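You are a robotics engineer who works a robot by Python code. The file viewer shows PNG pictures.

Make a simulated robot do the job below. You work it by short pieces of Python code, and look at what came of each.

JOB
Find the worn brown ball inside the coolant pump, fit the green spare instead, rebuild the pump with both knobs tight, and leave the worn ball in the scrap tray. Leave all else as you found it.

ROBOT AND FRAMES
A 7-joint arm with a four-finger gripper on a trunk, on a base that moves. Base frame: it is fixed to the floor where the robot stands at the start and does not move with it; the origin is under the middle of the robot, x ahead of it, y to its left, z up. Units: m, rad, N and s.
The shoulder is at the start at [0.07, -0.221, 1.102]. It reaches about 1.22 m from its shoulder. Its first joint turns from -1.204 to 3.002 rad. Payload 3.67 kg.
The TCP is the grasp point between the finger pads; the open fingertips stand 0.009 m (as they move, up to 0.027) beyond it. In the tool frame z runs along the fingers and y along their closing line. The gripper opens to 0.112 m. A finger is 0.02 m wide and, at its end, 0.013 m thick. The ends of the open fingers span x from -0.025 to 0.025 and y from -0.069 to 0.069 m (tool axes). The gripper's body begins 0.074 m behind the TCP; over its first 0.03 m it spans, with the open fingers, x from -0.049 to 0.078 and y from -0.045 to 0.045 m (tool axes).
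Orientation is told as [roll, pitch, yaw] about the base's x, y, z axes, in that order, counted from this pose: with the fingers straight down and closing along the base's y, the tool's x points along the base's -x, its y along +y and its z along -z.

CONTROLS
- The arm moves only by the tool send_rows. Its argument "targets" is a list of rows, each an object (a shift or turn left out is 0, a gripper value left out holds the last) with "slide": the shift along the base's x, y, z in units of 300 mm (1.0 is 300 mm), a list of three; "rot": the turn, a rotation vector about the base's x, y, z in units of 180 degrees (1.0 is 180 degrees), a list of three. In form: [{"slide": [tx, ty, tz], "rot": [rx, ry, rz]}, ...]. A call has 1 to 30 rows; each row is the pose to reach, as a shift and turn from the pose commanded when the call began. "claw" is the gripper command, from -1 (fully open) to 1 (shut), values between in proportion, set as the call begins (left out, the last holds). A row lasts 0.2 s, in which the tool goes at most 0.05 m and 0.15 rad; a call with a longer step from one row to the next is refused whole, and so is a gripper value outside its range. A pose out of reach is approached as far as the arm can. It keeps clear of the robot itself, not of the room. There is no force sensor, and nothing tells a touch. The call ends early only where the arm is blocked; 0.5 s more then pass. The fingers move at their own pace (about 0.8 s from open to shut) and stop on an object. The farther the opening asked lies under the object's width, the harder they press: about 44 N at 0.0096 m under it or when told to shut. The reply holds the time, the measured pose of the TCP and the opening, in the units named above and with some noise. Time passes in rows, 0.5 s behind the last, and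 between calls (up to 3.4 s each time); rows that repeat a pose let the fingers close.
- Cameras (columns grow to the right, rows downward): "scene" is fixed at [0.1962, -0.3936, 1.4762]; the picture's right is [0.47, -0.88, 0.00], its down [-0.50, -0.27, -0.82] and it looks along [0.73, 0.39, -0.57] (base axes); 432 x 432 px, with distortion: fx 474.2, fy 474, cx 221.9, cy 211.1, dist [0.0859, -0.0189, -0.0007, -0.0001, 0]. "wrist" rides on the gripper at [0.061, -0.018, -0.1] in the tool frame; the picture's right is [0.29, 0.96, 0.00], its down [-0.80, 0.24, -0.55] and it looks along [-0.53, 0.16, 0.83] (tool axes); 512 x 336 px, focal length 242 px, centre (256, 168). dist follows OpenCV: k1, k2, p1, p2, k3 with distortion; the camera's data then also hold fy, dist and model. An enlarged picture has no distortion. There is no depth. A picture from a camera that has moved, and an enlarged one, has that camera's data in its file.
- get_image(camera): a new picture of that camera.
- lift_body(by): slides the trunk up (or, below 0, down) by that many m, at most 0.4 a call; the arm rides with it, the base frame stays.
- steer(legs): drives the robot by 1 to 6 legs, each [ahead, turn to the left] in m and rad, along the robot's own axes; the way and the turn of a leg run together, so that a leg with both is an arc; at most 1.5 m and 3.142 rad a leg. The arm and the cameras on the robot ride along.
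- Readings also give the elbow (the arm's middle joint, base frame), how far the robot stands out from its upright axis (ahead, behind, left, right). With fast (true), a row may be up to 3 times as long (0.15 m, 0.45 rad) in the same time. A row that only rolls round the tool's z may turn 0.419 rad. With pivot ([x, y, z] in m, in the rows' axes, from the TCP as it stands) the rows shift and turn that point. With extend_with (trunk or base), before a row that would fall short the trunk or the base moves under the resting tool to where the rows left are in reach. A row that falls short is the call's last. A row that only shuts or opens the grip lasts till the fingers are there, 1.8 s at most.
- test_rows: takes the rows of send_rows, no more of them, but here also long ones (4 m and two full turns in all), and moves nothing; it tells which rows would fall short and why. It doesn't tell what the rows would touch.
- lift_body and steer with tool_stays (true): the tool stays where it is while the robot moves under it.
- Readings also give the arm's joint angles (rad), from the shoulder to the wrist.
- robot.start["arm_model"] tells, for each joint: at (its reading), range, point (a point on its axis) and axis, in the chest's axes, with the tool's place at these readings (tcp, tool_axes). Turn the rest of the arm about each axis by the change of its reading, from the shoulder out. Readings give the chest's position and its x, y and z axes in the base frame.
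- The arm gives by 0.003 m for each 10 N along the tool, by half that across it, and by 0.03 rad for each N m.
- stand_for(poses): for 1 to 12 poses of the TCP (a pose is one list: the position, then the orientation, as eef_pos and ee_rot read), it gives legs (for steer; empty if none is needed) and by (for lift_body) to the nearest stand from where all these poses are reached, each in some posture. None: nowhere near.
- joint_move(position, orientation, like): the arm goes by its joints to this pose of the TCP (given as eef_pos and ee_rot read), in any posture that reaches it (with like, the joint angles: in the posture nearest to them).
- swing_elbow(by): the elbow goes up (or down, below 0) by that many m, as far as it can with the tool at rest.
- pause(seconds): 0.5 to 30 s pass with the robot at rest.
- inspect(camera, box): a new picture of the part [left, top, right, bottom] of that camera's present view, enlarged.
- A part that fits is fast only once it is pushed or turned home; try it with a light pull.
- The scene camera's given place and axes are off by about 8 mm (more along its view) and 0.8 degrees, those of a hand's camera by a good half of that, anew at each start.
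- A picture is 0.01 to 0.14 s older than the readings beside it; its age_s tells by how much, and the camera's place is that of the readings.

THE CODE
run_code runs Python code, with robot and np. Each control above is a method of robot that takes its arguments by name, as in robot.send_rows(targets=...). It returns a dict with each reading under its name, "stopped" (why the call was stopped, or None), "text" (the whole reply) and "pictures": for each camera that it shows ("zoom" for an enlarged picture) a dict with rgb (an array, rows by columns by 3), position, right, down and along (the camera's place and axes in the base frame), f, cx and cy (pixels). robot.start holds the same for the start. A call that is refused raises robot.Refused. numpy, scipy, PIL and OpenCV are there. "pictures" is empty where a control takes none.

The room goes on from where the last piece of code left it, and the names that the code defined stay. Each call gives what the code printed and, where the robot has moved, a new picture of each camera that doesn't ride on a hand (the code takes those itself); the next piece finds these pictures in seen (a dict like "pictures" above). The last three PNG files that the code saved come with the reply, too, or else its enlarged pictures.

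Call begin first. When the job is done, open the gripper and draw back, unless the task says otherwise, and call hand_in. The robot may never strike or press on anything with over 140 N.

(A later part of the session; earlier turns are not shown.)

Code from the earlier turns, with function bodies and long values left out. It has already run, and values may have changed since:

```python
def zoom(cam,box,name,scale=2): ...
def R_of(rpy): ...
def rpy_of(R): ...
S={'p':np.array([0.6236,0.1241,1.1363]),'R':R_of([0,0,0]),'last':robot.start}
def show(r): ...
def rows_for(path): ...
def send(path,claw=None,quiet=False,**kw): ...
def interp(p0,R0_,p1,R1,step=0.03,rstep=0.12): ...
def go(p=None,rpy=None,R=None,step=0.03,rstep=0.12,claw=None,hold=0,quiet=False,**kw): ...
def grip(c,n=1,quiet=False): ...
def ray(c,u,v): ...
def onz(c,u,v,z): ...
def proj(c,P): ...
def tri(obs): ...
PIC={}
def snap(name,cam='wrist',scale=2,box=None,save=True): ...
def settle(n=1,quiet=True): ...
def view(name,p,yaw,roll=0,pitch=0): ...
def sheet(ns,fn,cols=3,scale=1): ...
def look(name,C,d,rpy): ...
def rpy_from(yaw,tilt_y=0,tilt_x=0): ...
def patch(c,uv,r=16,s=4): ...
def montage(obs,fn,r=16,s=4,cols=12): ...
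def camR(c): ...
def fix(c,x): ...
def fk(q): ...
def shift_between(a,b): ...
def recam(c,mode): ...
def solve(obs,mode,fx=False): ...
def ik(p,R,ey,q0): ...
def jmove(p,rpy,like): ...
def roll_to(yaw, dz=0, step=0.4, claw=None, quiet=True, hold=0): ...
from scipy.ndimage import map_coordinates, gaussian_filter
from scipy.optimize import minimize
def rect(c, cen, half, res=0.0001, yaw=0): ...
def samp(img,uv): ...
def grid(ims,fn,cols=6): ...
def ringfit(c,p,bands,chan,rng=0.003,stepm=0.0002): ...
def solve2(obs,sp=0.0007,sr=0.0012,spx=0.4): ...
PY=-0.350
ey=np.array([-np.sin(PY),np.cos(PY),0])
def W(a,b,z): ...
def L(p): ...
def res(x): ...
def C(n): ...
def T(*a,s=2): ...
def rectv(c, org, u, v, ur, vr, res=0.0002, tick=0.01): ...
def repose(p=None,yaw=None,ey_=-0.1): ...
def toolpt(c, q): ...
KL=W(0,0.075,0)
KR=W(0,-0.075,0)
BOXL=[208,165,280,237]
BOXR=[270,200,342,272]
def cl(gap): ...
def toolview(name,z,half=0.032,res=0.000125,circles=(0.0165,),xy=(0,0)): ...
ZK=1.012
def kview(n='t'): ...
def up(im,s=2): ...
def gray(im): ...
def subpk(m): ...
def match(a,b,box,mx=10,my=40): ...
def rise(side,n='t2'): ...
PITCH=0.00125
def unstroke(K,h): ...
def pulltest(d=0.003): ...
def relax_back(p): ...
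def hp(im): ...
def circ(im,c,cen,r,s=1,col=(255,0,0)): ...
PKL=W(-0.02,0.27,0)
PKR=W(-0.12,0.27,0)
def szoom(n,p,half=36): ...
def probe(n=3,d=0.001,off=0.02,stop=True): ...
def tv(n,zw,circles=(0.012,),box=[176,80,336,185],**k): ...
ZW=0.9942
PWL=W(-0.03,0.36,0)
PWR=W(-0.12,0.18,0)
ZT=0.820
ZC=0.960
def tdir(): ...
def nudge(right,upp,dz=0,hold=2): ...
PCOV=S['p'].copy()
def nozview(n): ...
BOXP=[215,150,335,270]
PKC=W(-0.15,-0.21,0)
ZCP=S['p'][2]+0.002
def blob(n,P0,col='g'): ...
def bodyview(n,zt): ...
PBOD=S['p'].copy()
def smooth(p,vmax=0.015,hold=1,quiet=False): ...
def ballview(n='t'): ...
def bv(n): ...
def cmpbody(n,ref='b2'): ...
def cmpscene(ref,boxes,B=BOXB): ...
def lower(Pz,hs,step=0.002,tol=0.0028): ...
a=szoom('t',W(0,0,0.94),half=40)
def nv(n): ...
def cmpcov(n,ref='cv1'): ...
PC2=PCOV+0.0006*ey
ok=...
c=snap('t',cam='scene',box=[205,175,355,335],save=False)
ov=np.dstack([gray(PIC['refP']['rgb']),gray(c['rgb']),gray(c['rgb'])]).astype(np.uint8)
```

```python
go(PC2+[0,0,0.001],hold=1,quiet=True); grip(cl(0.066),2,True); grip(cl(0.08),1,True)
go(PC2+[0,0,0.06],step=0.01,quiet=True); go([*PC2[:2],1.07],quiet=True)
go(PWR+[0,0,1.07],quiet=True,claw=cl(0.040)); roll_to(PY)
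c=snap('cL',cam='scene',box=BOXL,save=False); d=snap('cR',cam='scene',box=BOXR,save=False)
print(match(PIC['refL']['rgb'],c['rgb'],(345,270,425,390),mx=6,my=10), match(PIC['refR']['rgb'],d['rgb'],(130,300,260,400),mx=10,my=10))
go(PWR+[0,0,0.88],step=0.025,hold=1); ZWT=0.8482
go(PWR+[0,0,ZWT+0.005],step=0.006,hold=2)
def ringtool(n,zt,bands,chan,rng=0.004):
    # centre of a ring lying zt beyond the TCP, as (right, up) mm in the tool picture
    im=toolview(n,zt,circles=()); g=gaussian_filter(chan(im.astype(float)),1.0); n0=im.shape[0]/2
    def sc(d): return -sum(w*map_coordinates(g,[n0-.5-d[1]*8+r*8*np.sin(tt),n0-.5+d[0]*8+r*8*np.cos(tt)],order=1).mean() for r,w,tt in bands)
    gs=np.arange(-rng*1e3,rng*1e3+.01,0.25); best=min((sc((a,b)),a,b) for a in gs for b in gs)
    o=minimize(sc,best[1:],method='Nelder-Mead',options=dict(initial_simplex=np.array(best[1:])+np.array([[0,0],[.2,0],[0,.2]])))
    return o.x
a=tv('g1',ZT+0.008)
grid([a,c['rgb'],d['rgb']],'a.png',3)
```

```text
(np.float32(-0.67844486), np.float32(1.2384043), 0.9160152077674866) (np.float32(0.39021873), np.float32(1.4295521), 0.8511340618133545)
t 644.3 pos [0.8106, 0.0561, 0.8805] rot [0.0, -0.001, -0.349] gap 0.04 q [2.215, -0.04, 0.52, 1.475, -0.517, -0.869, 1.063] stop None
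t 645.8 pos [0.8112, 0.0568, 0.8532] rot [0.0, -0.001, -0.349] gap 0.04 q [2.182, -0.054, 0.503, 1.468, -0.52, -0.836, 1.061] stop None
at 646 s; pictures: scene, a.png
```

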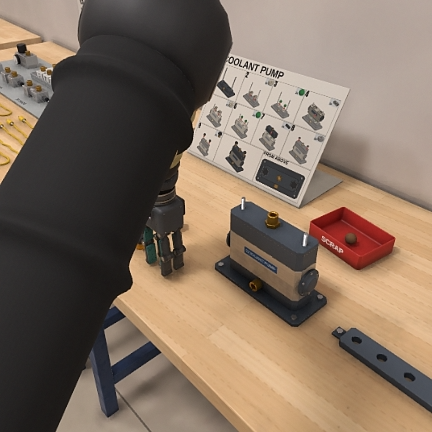

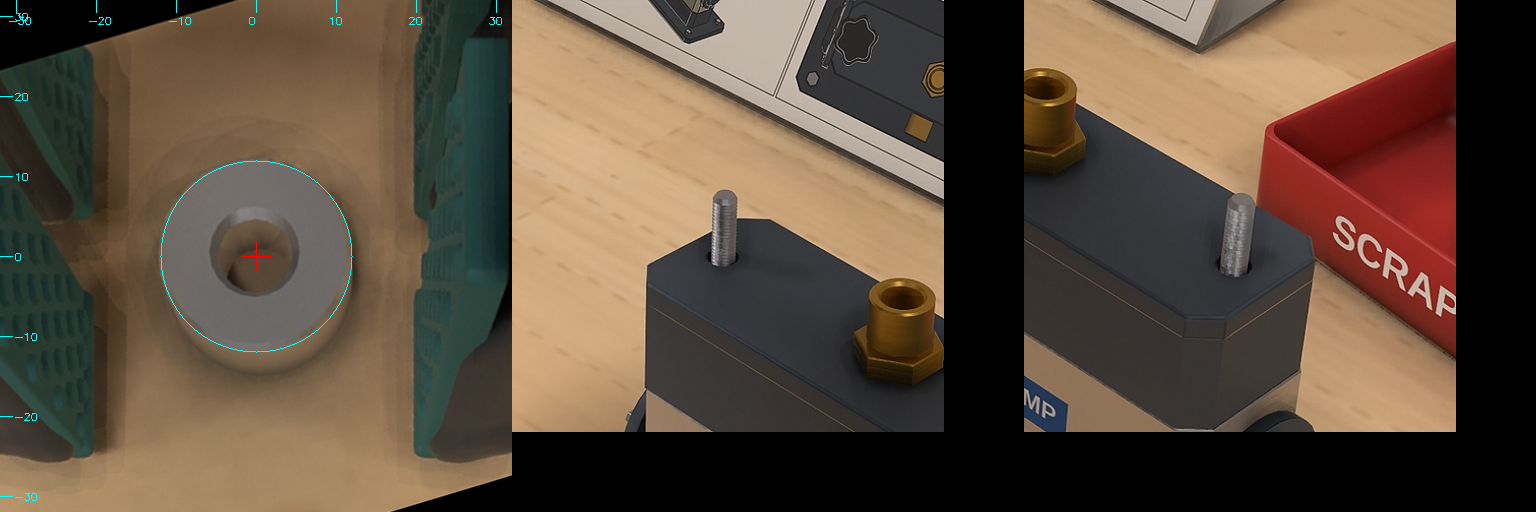

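```python
go(PWR+[0,0,ZWT+0.0003],step=0.002,hold=2); r=grip(cl(0.016),3); assert 0.019<r['finger_gap']<0.025
go(PWR+[0,0,0.87],step=0.004,quiet=True); go(PWR+[0,0,1.07],quiet=True); go(KR+[0,0,1.07],quiet=True); repose(ey_=-0.1)
def wview(n='t'):
    snap(n,box=[176,80,336,185],save=False); return toolview(n,ZW-0.974,circles=(0.012,0.0055))
def rodviews():
    snap('t',box=[196,60,316,139],save=False)
    return [toolview('t',S['p'][2]-0.9885,circles=(0.003,0.004),half=0.016,res=0.0000625),toolview('t',S['p'][2]-0.966,circles=(0.004,0.005),half=0.016,res=0.0000625)]
ims=[wview()]
go(KR+[0,0,1.06],step=0.005,hold=2); ims+=rodviews()
go(KR+[0,0,1.022],step=0.006,hold=2); ims+=[rodviews()[1],szoom('t',KR+[0,0,0.99])]
grid(ims,'a.png',3)
```

```text
t 646.9 pos [0.8119, 0.0571, 0.8487] rot [0.0, -0.001, -0.349] gap 0.04 q [2.176, -0.056, 0.501, 1.466, -0.52, -0.831, 1.063] stop None
t 647.9 pos [0.8121, 0.057, 0.8485] rot [0.0, -0.001, -0.349] gap 0.0216 q [2.176, -0.056, 0.501, 1.466, -0.52, -0.831, 1.063] stop None
t 656.8 pos [0.8358, -0.2244, 1.0702] rot [0.001, 0.002, -0.356] gap 0.0216 q [2.477, -0.251, -0.312, 1.473, 0.435, -1.107, 0.045] stop None
elbow [0.4067, -0.1053, 1.4794]
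t 657.7 pos [0.8361, -0.2253, 1.0602] rot [0.0, 0.003, -0.347] gap 0.0216 q [2.478, -0.215, -0.267, 1.482, 0.379, -1.073, 0.073] stop None
t 659.6 pos [0.8374, -0.2253, 1.0218] rot [0.0, 0.003, -0.347] gap 0.0216 q [2.445, -0.211, -0.255, 1.506, 0.384, -1.014, 0.07] stop None
at 660 s; pictures: scene, a.png
```

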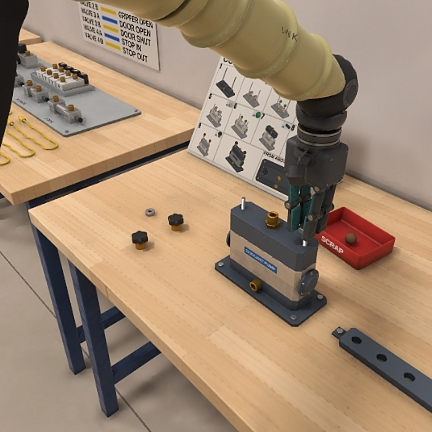

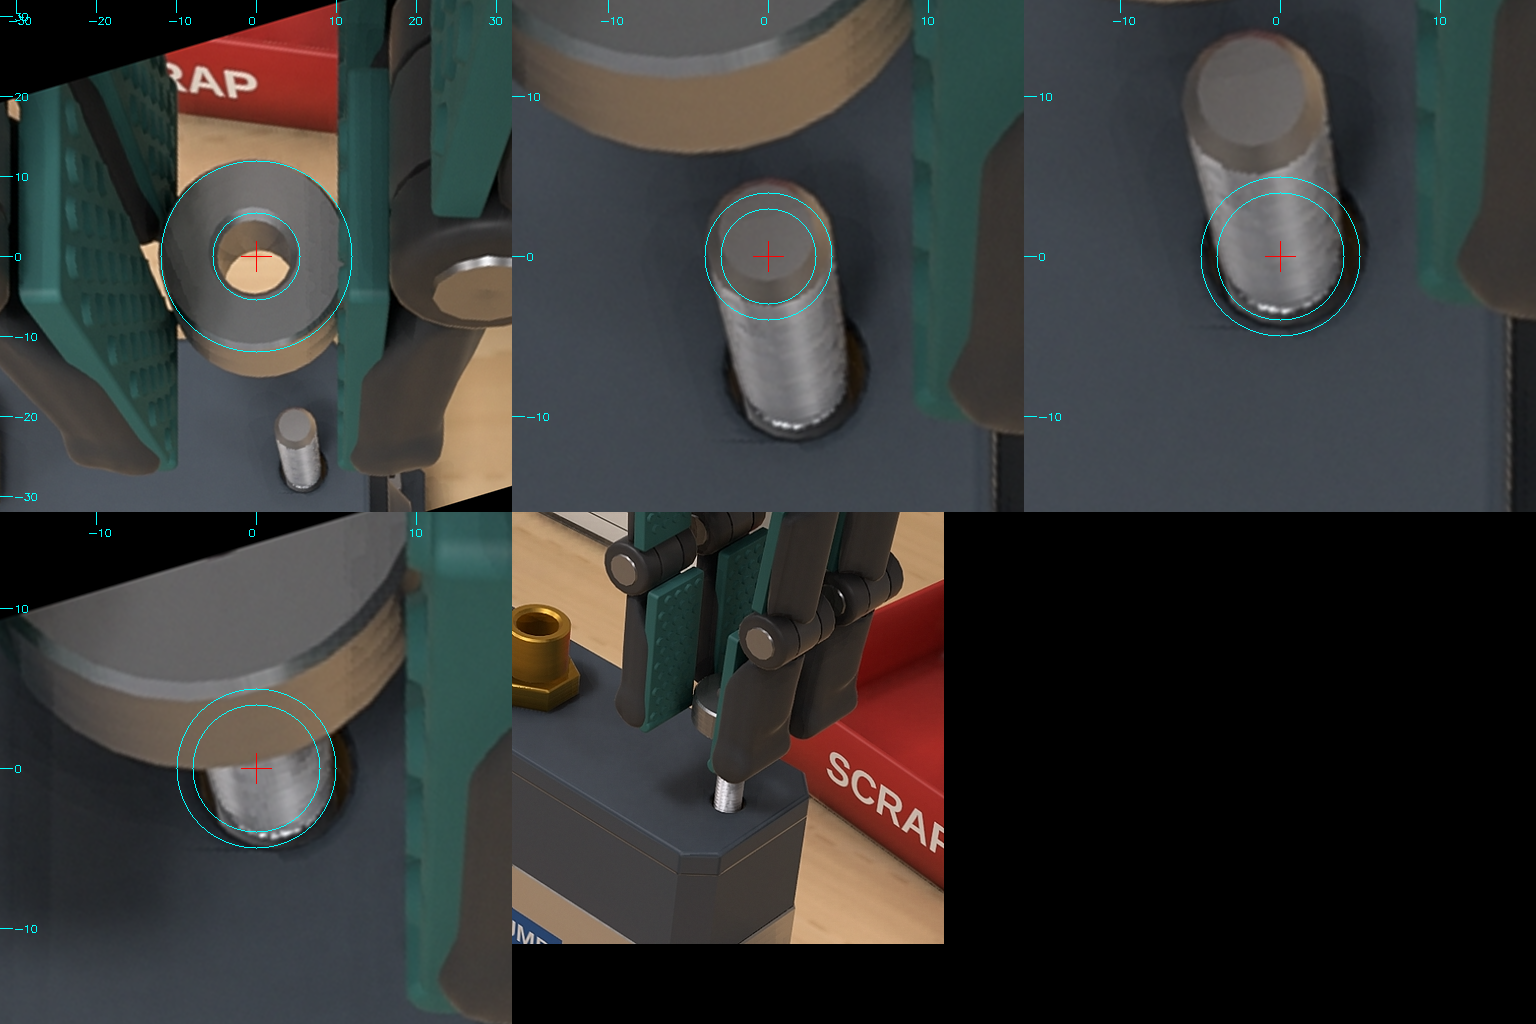

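```python
nudge(0.9,0); ims=[rodviews()[1]]; Pw=np.array([*S['p'][:2],ZW])
ok=lower(Pw,[0.023,0.019,0.014,0.008]); ims.append(wview())
if ok: ok=lower(Pw,[0.003,0.0005]); ims.append(wview())
print(ok)
grid(ims,'a.png',3)
```

```text
t 660.2 pos [0.836, -0.2259, 1.0223] rot [0.0, 0.003, -0.347] gap 0.0216 q [2.445, -0.211, -0.255, 1.508, 0.384, -1.014, 0.068] stop None
h 0.023 err [-0.9 -1.4 -0.1] rot [0.0, 0.003, -0.347]
h 0.019 err [-0.5  0.6  0.7] rot [-0.001, 0.001, -0.347]
h 0.014 err [ 0.2 -0.2  0.2] rot [-0.001, 0.002, -0.347]
h 0.008 err [-0.6 -0.   0.9] rot [-0.003, 0.002, -0.347]
h 0.003 err [ 0.8  0.7 -1. ] rot [-0.001, 0.002, -0.347]
h 0.001 err [ 0.  -0.5 -0.5] rot [0.001, 0.003, -0.347]
True
at 666 s; pictures: scene, a.png
```

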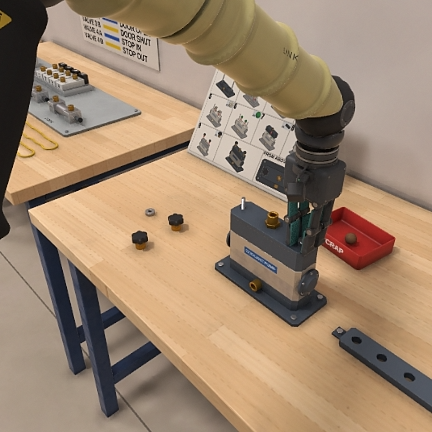

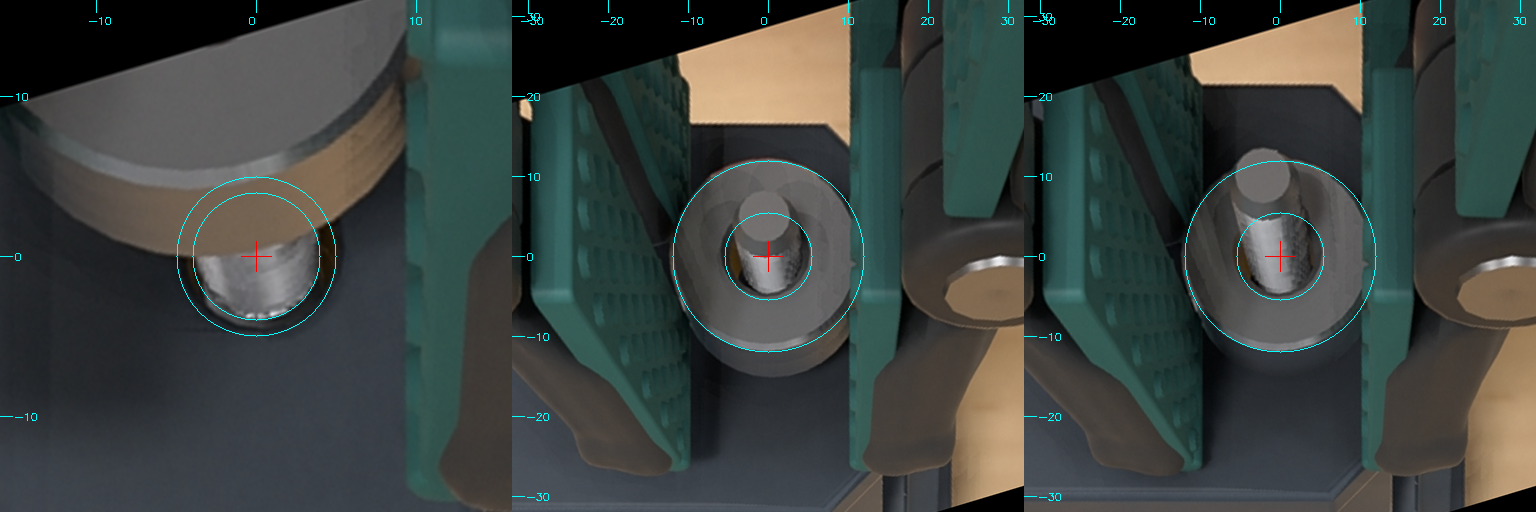

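```python
KRc=np.array([*Pw[:2],0]); print(L(KRc))
grip(cl(0.030),2,True); grip(cl(0.040),1,True)
go(Pw+[0,0,0.04],step=0.008,quiet=True); go([*Pw[:2],1.07],quiet=True)
go(PWL+[0,0,1.06],quiet=True); d=snap('cR',cam='scene',box=BOXR,save=False)['rgb']
go(PWL+[0,0,0.88],step=0.025,hold=1); go(PWL+[0,0,ZWT+0.004],step=0.006,hold=2)
grid([tv('g1',ZT+0.008),d],'a.png',3)
```

```text
[-0.     -0.0759  0.    ]
t 676.0 pos [0.9566, 0.1923, 0.8816] rot [0.001, 0.003, -0.347] gap 0.0395 q [1.862, -0.365, 0.316, 0.579, -0.208, -1.278, 0.845] stop None
t 677.4 pos [0.9587, 0.1936, 0.8526] rot [0.001, 0.003, -0.347] gap 0.0395 q [1.822, -0.372, 0.304, 0.56, -0.213, -1.258, 0.846] stop None
at 677 s; pictures: scene, a.png
```

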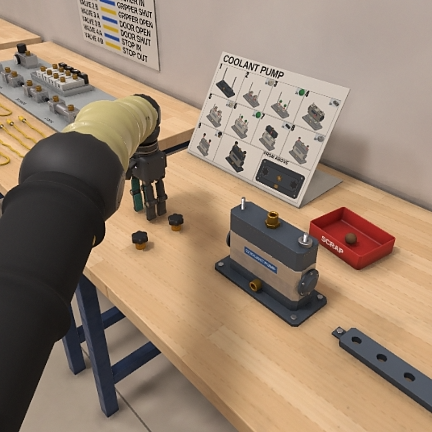

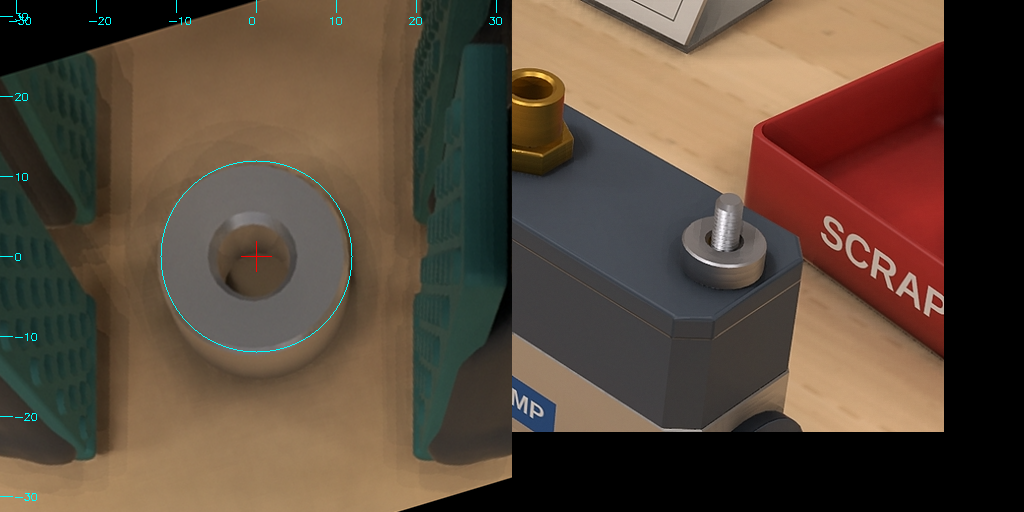

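```python
go(PWL+[0,0,ZWT+0.0003],step=0.002,hold=2); r=grip(cl(0.016),3); assert 0.019<r['finger_gap']<0.025
go(PWL+[0,0,0.87],step=0.004,quiet=True); go(PWL+[0,0,1.07],quiet=True); go(KL+[0,0,1.07],quiet=True); repose(ey_=-0.1)
ims=[wview()]
Pw=KL+0.0008*ey+[0,0,ZW]
go([*Pw[:2],1.06],step=0.005,hold=2); ims+=rodviews()
go([*Pw[:2],1.022],step=0.006,hold=2); ims+=[rodviews()[1],szoom('t',KL+[0,0,0.99])]
grid(ims,'a.png',3)
```

```text
t 678.3 pos [0.9571, 0.1948, 0.8492] rot [0.001, 0.003, -0.347] gap 0.0395 q [1.817, -0.374, 0.302, 0.557, -0.213, -1.257, 0.846] stop None
t 679.3 pos [0.9568, 0.1958, 0.8505] rot [0.001, 0.003, -0.347] gap 0.0217 q [1.819, -0.372, 0.302, 0.56, -0.213, -1.255, 0.846] stop None
t 687.0 pos [0.8881, -0.0838, 1.0711] rot [-0.003, -0.002, -0.348] gap 0.0217 q [2.412, -0.23, -0.045, 1.262, 0.216, -1.152, 0.379] stop None
elbow [0.4368, -0.1026, 1.4547]
t 688.2 pos [0.8889, -0.0824, 1.0606] rot [-0.003, -0.002, -0.348] gap 0.0217 q [2.403, -0.216, -0.023, 1.267, 0.188, -1.134, 0.398] stop None
t 690.1 pos [0.8891, -0.0834, 1.0229] rot [-0.003, -0.001, -0.348] gap 0.0217 q [2.37, -0.218, -0.021, 1.295, 0.19, -1.075, 0.394] stop None
at 690 s; pictures: scene, a.png
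```

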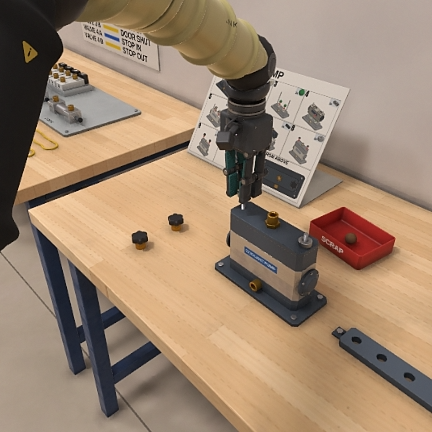

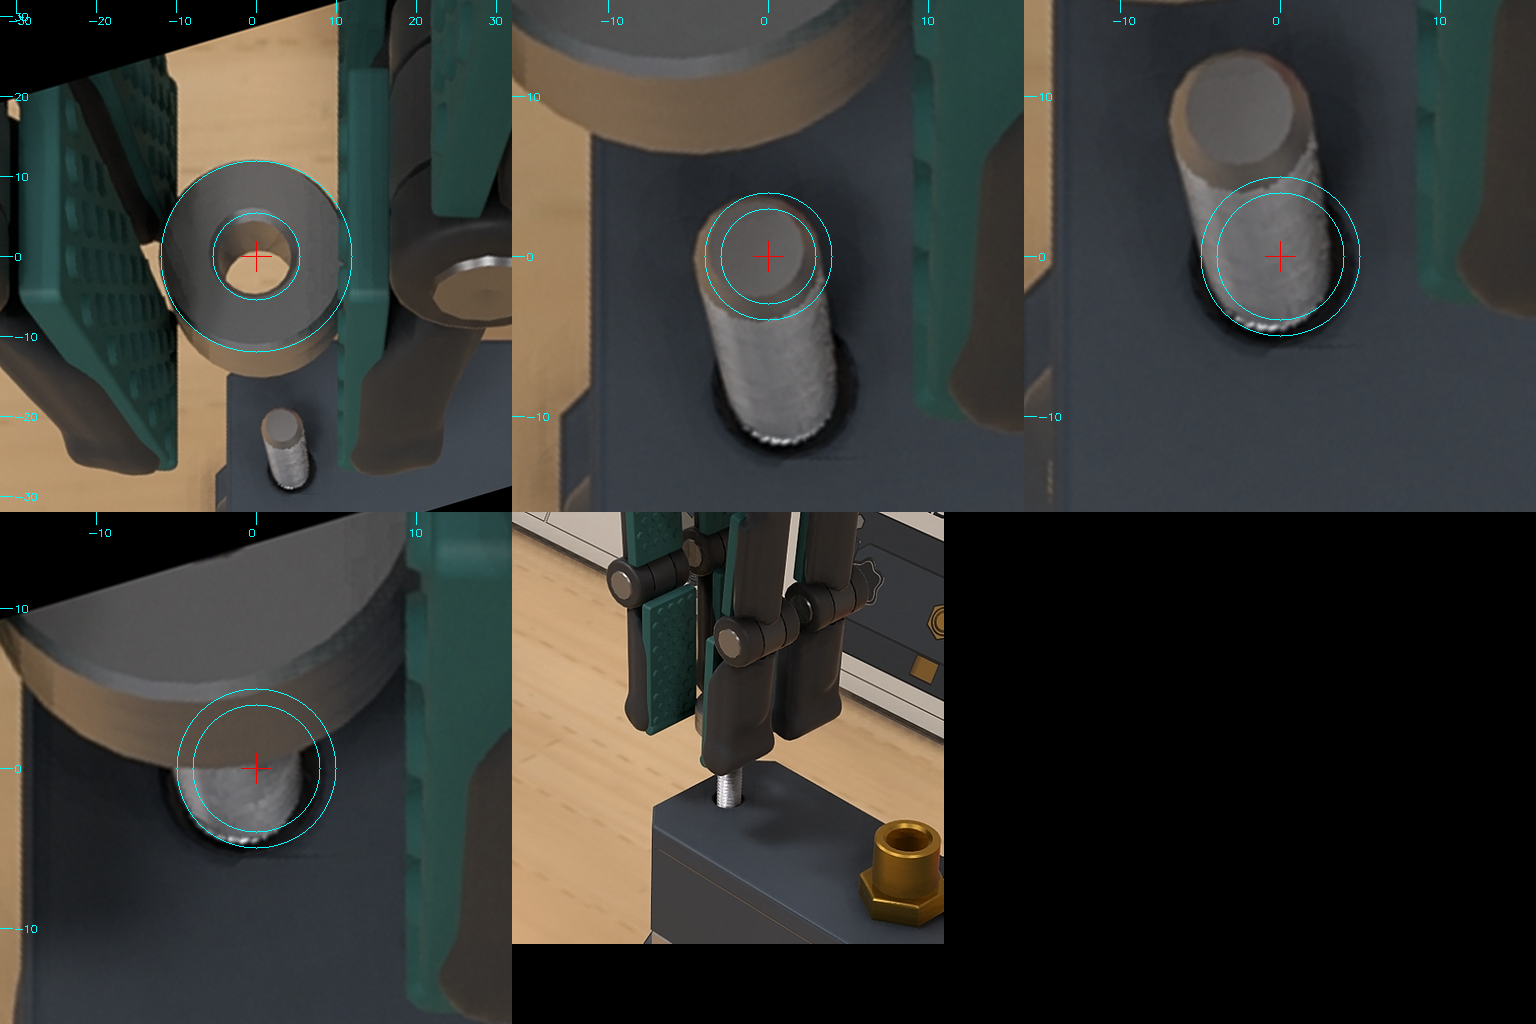

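```python
nudge(-0.6,-0.6); ims=[rodviews()[1]]; Pw=np.array([*S['p'][:2],ZW]); KLc=np.array([*Pw[:2],0]); print(L(KLc))
ok=lower(Pw,[0.023,0.019,0.014,0.008]); ims.append(wview())
if ok: ok=lower(Pw,[0.003,0.0005]); ims.append(wview())
if ok:
    grip(cl(0.030),2,True); grip(cl(0.040),1,True)
    go(Pw+[0,0,0.04],step=0.008,quiet=True); go([*Pw[:2],1.07],quiet=True)
    go(PKL+[0,0,1.06],quiet=True,claw=cl(0.056)); ims.append(snap('cL',cam='scene',box=BOXL,save=False)['rgb'])
    go(PKL+[0,0,0.90],step=0.025,hold=1); ZKT=0.858; go(PKL+[0,0,ZKT],step=0.008,hold=2); ims.append(kview())
grid(ims,'a.png',3)
```

```text
t 690.8 pos [0.8878, -0.0825, 1.0229] rot [-0.003, -0.001, -0.348] gap 0.0217 q [2.372, -0.218, -0.021, 1.295, 0.19, -1.077, 0.396] stop None
[-0.0006  0.0764  0.    ]
h 0.023 err [1.3 0.4 1.2] rot [-0.003, -0.001, -0.348]
h 0.019 err [ 1.5 -0.4  0.6] rot [-0.003, -0.002, -0.348]
h 0.014 err [0.5 0.4 1.8] rot [-0.003, -0.004, -0.348]
h 0.008 err [1.1 0.3 0.1] rot [-0.003, -0.004, -0.348]
h 0.003 err [ 0.4 -0.2  0.5] rot [-0.003, -0.004, -0.348]
h 0.001 err [ 1.1 -1.6  0.6] rot [-0.003, -0.004, -0.348]
t 705.8 pos [0.9365, 0.1063, 0.9012] rot [0.004, 0.003, -0.347] gap 0.0556 q [2.058, -0.276, 0.26, 0.932, -0.113, -1.112, 0.761] stop None
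t 707.4 pos [0.9376, 0.1071, 0.8579] rot [0.004, 0.003, -0.347] gap 0.0556 q [2.011, -0.283, 0.246, 0.929, -0.117, -1.068, 0.763] stop None
at 707 s; pictures: scene, a.png
```

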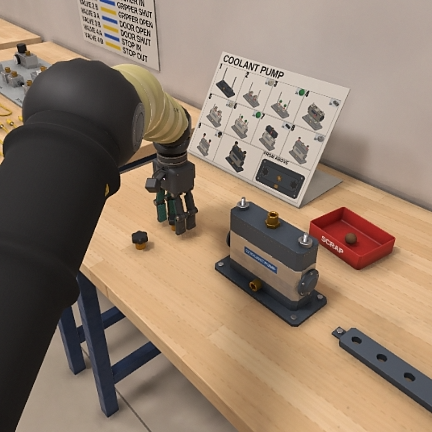

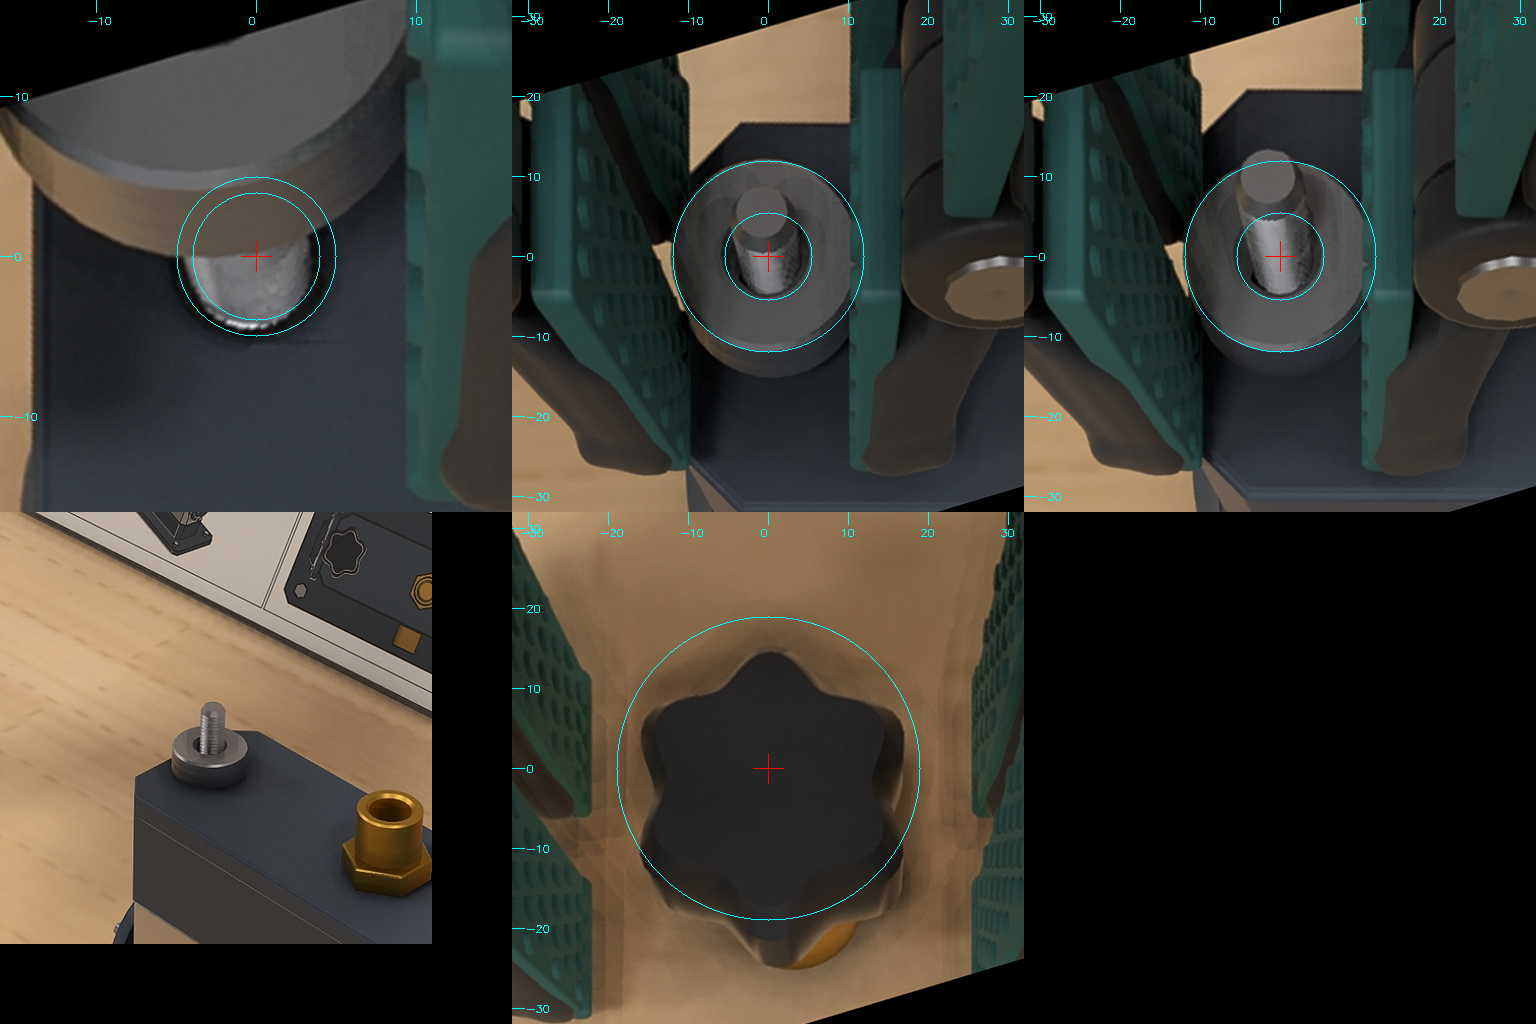

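```python
nudge(0.3,-1.6); ims=[kview()]
r=grip(1,3); ims.append(kview())
go([*S['p'][:2],0.88],step=0.004,quiet=True); go([*S['p'][:2],1.075],quiet=True)
KLm=(KL+KLc)/2
go(KLm+[0,0,1.075],quiet=True); repose(ey_=-0.08); roll_to(PY+np.pi,step=0.2,hold=2)
def rodtop():
    snap('t',box=[196,45,316,124],save=False)
    return [toolview('t',S['p'][2]-0.9885,circles=(0.003,0.004),half=0.016,res=0.0000625),toolview('t',S['p'][2]-0.974,circles=(0.012,0.0055),half=0.016,res=0.0000625)]
go(KLm+[0,0,1.066],step=0.004,hold=2); ims+=rodtop()
go(KLm+[0,0,1.032],step=0.005,hold=2); ims.append(tv('t',0.974)); ims.append(kview())
grid(ims,'a.png',3)
```

```text
t 708.1 pos [0.934, 0.107, 0.8574] rot [0.004, 0.003, -0.347] gap 0.0556 q [2.014, -0.284, 0.246, 0.937, -0.115, -1.061, 0.764] stop None
t 709.3 pos [0.9356, 0.1058, 0.8591] rot [0.004, 0.005, -0.347] gap 0.0352 q [2.014, -0.283, 0.246, 0.937, -0.115, -1.063, 0.764] stop None
t 715.9 pos [0.8887, -0.0818, 1.0757] rot [-0.002, 0.002, -0.347] gap 0.0352 q [2.41, -0.274, -0.108, 1.255, 0.297, -1.175, 0.332] stop None
elbow [0.4314, -0.0875, 1.4488]
t 721.0 pos [0.8881, -0.0833, 1.0664] rot [-0.001, 0.0, 2.788] gap 0.0352 q [2.299, 0.173, 0.574, 1.267, -0.564, -1.22, -2.276] stop None
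t 723.0 pos [0.8887, -0.0825, 1.0323] rot [-0.001, 0.0, 2.788] gap 0.0352 q [2.272, 0.171, 0.562, 1.292, -0.576, -1.171, -2.265] stop None
at 723 s; pictures: scene, a.png
```

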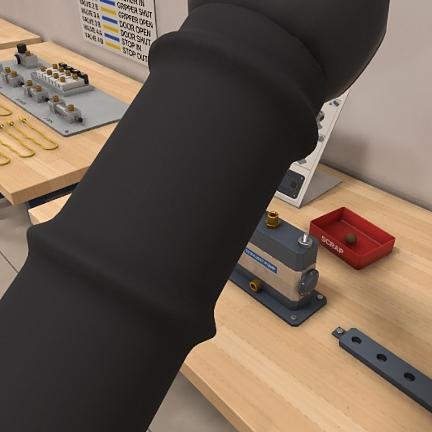

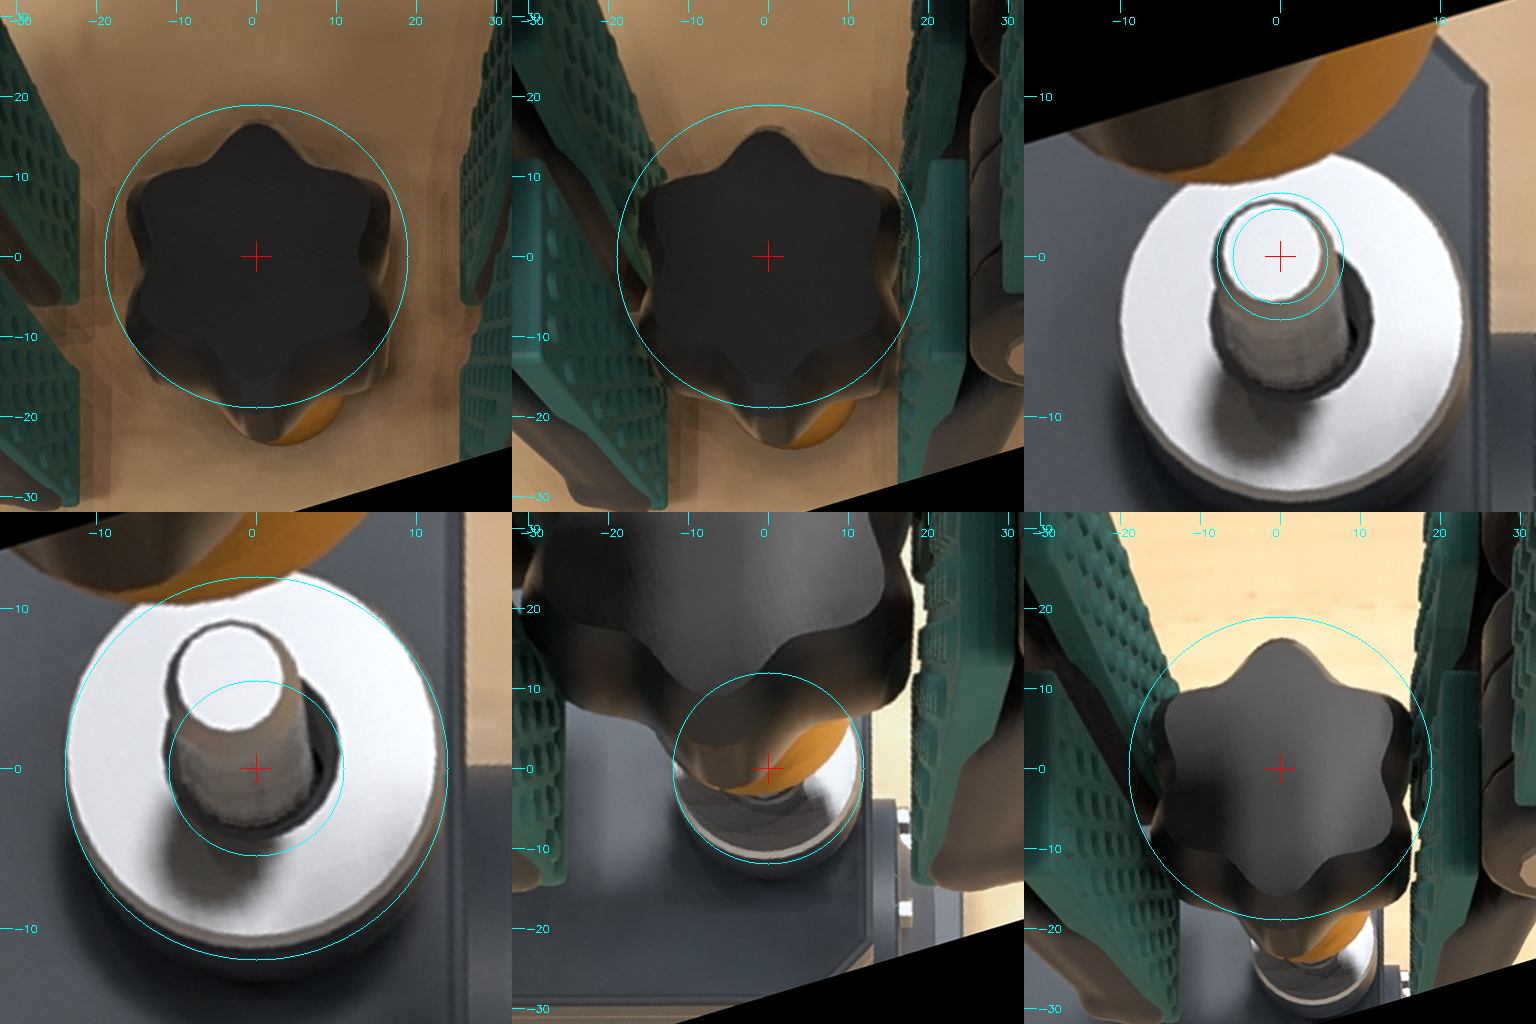

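```python
def touch(K,hs):
    out=[]
    for h in hs:
        r=go(K+[0,0,ZK+h],step=0.002,hold=2,quiet=True); e=(np.array(r['eef_pos'])-S['p'])*1000
        c=snap('pb',box=[166,60,346,178],save=False)
        m=match(prev['rgb'],c['rgb'],(205,30,300,140),mx=15,my=25) if out else (0,0,0); prev=c; out.append(e)
        print('h %.4f err'%h,e.round(1),'bg shift',np.round(m,2))
        if e[2]>3: break
touch(KLm,[0.016,0.013,0.010,0.007,0.005,0.004,0.003])
grid([kview(),PIC['pb']['rgb']],'a.png',3)
```

```text
h 0.0160 err [-0.2 -0.9 -0.6] bg shift [0 0 0]
h 0.0130 err [ 2.  -0.1 -0.5] bg shift [-1.24  6.61  0.97]
h 0.0100 err [ 1.5 -0.4 -0.8] bg shift [-0.04  5.32  0.98]
h 0.0070 err [ 1.   0.2 -0.3] bg shift [-0.22  5.86  0.99]
h 0.0050 err [1.  0.2 1.7] bg shift [-0.03  0.03  1.  ]
h 0.0040 err [1.  0.2 2.7] bg shift [0.02 0.02 1.  ]
h 0.0030 err [1.  0.2 3.7] bg shift [-0.06  0.    1.  ]
at 729 s; pictures: scene, a.png
```

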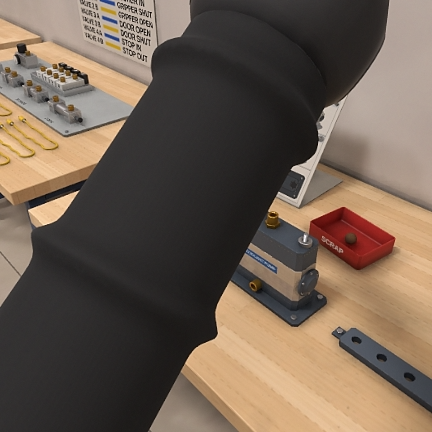

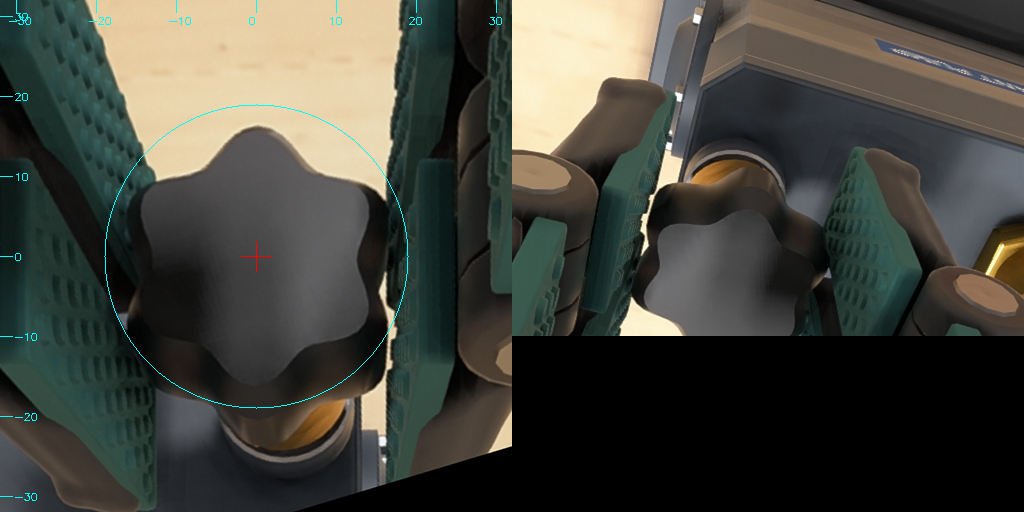

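```python
go(KLm+[0,0,ZK+0.0045],hold=1,quiet=True)
def cw(a0,a1,step=0.14,chunks=1):
    for a in np.linspace(a0,a1,chunks+1)[1:]:
        da=np.radians(a)+PY-S['yaw']
        r=roll_to(PY+np.radians(a),dz=PITCH*da/2/np.pi,step=step,hold=1)
        lag=np.degrees((r['ee_rot'][2]-S['yaw']+np.pi)%(2*np.pi)-np.pi)
        print('a %.0f lag %.2f gap %.4f err'%(a,lag,r['finger_gap']),((np.array(r['eef_pos'])-S['p'])*1000).round(1),r['stopped'])
        if lag>2.5 or r['stopped'] or r['finger_gap']>0.0365: return False
    return True
ok=cw(180,-120,chunks=5); ims=[kview()]
go(S['p']+[0,0,0.0015],hold=1,quiet=True)
p,free=pulltest(0.003); print(free)
go(p,hold=1,quiet=True)
grid(ims+[PIC['pa']['rgb'],PIC['pb']['rgb']],'a.png',3)
```

```text
a 120 lag 0.03 gap 0.0352 err [1.  0.2 2.2] None
a 60 lag 0.22 gap 0.0352 err [1.  0.2 2.2] None
a 0 lag 0.11 gap 0.0352 err [ 1.2 -0.   1.7] None
a -60 lag 0.07 gap 0.0352 err [ 1.3 -0.   1.7] None
a -120 lag 0.14 gap 0.0352 err [1.3 0.1 1.7] None
pull: dz read 0.0000 shift [ 0.07 -0.03  1.  ]
False
at 741 s; pictures: scene, a.png
```

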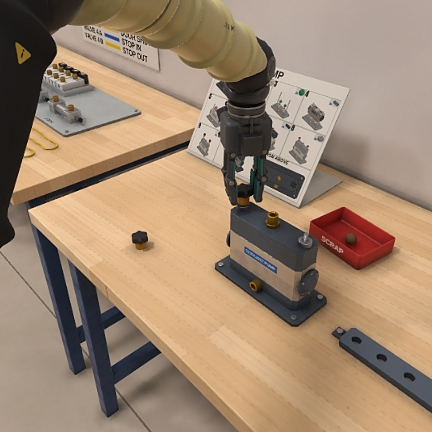

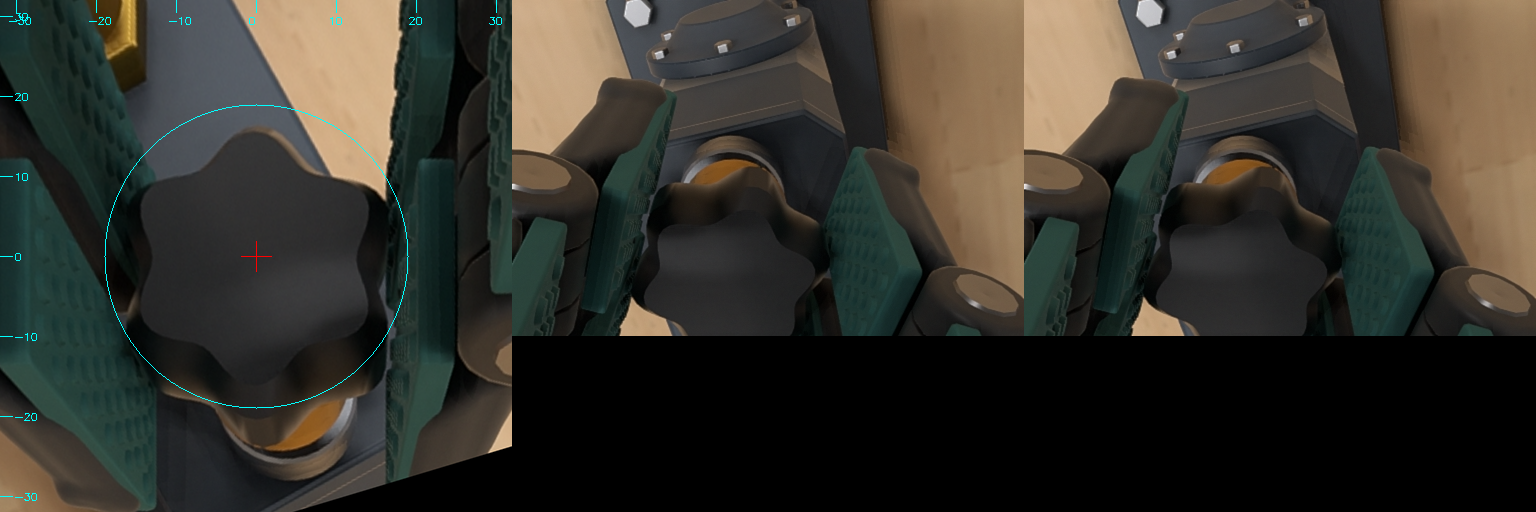

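```python
grip(cl(0.056),2,True); h=rise('L')/1000
def cwstroke(K,h,a1=-120,chunks=5):
    go(K+[0,0,ZK+h],hold=0,quiet=True); roll_to(PY+np.pi,hold=1); go(K+[0,0,ZK+h],hold=1,quiet=True); grip(1,2,True)
    return cw(180,a1,chunks=chunks)
while h>0.0016:
    ok=cwstroke(KLm,h,chunks=3); grip(cl(0.056),2,True); h0=h; h=rise('L')/1000
    if not ok or h>h0-0.0005: break
grid([up(PIC['t2']['rgb'][80:320,110:320],3),up(PIC['refL']['rgb'][80:320,110:320],3)],'a.png',3)
```

```text
rise 3.87 mm (dx 0.3, score 0.89)
a 80 lag -0.30 gap 0.0352 err [2.1 0.8 0.5] None
a -20 lag 0.00 gap 0.0352 err [ 1.1 -0.3  0.7] None
a -120 lag 0.02 gap 0.0352 err [ 0.2 -0.3  1. ] None
rise 2.84 mm (dx 0.2, score 0.92)
a 80 lag 0.16 gap 0.0353 err [ 1.4  0.8 -0.1] None
a -20 lag 0.00 gap 0.0353 err [ 1.3 -0.   0.3] None
a -120 lag -0.15 gap 0.0353 err [ 0.6 -1.   1. ] None
rise 1.78 mm (dx 0.1, score 0.95)
a 80 lag 0.10 gap 0.0350 err [1.  0.5 2. ] None
a -20 lag -0.05 gap 0.0350 err [1.1 0.4 1.9] None
a -120 lag -0.09 gap 0.0350 err [-0.2  0.3  1. ] None
rise 0.75 mm (dx 0.1, score 0.98)
at 787 s; pictures: scene, a.png
```

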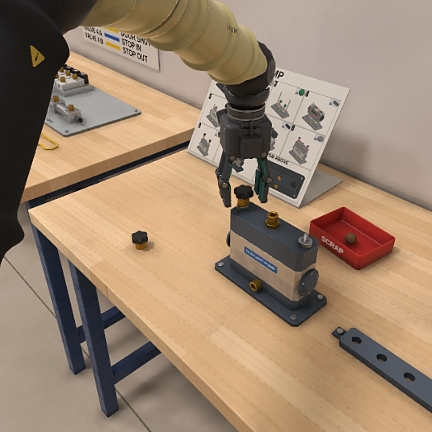

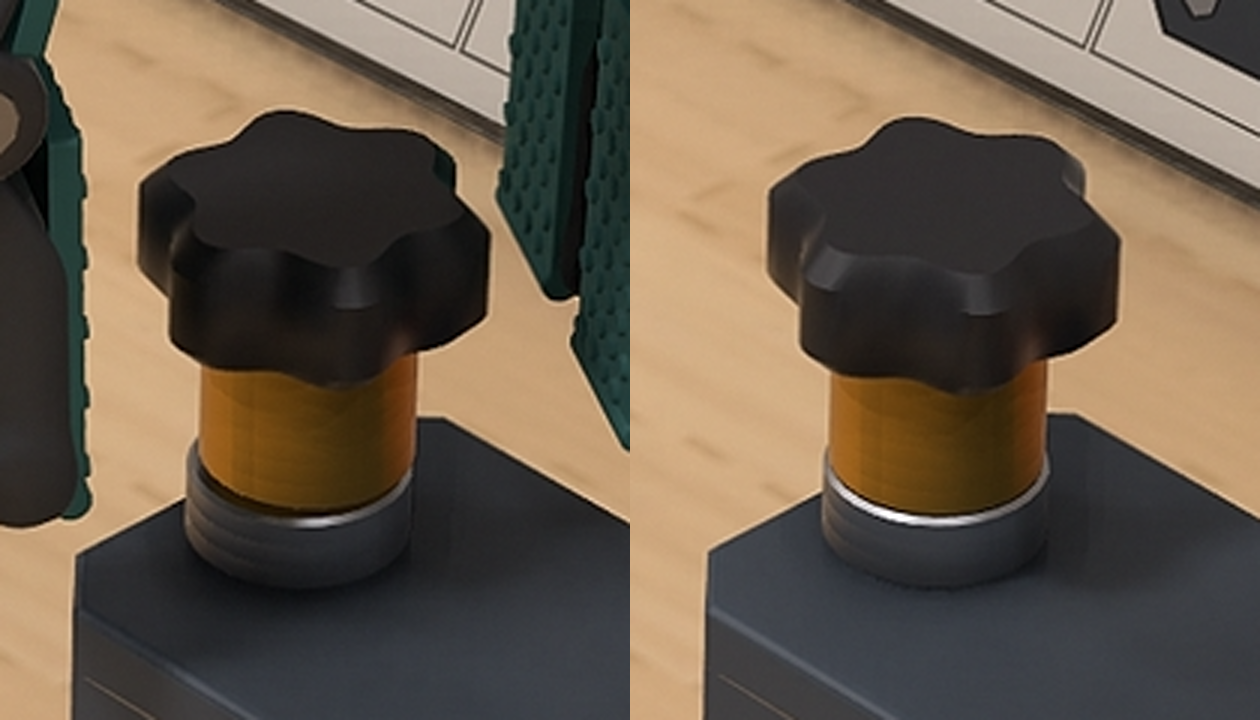

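```python
go([*S['p'][:2],1.07],step=0.012,quiet=True); roll_to(PY); go(PKR+[0,0,1.06],quiet=True)
go(PKR+[0,0,0.90],step=0.025,hold=1); go(PKR+[0,0,ZKT],step=0.008,hold=2); 
grid([kview()],'a.png',3)
```

```text
t 794.3 pos [0.8421, 0.1401, 0.9004] rot [-0.001, 0.0, -0.348] gap 0.056 q [2.183, -0.208, 0.478, 1.257, -0.335, -0.965, 0.988] stop None
t 796.0 pos [0.842, 0.1401, 0.8578] rot [-0.001, 0.0, -0.348] gap 0.056 q [2.135, -0.223, 0.454, 1.253, -0.339, -0.918, 0.99] stop None
at 796 s; pictures: scene, a.png
```

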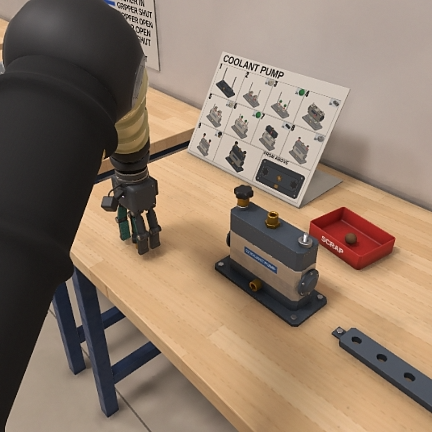

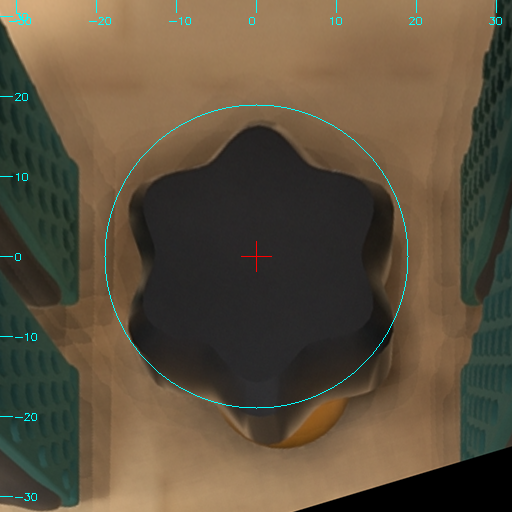

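```python
r=grip(1,3); ims=[kview()]
go([*S['p'][:2],0.88],step=0.004,quiet=True); go([*S['p'][:2],1.085],quiet=True)
KRm=(KR+KRc)/2
go(KRm+[0,0,1.085],quiet=True); repose(ey_=-0.1); roll_to(PY+np.pi,step=0.2,hold=2)
go(KRm+[0,0,1.066],step=0.004,hold=2); ims+=rodtop()
go(KRm+[0,0,1.032],step=0.005,hold=2); ims.append(tv('t',0.974)); ims.append(kview())
grid(ims,'a.png',3)
```

```text
t 796.9 pos [0.841, 0.1425, 0.857] rot [-0.001, 0.0, -0.348] gap 0.0353 q [2.136, -0.223, 0.454, 1.255, -0.337, -0.916, 0.99] stop None
t 806.5 pos [0.8355, -0.2261, 1.0865] rot [0.001, -0.002, -0.348] gap 0.0353 q [2.494, -0.243, -0.307, 1.468, 0.419, -1.119, 0.045] stop None
elbow [0.4049, -0.1094, 1.4856]
t 812.9 pos [0.835, -0.2242, 1.0662] rot [0.003, -0.001, 2.79] gap 0.0353 q [2.449, 0.325, 0.403, 1.478, -0.557, -1.136, -2.405] stop None
t 814.8 pos [0.8363, -0.2241, 1.0322] rot [0.003, -0.001, 2.79] gap 0.0353 q [2.419, 0.325, 0.393, 1.501, -0.571, -1.084, -2.395] stop None
at 815 s; pictures: scene, a.png
```

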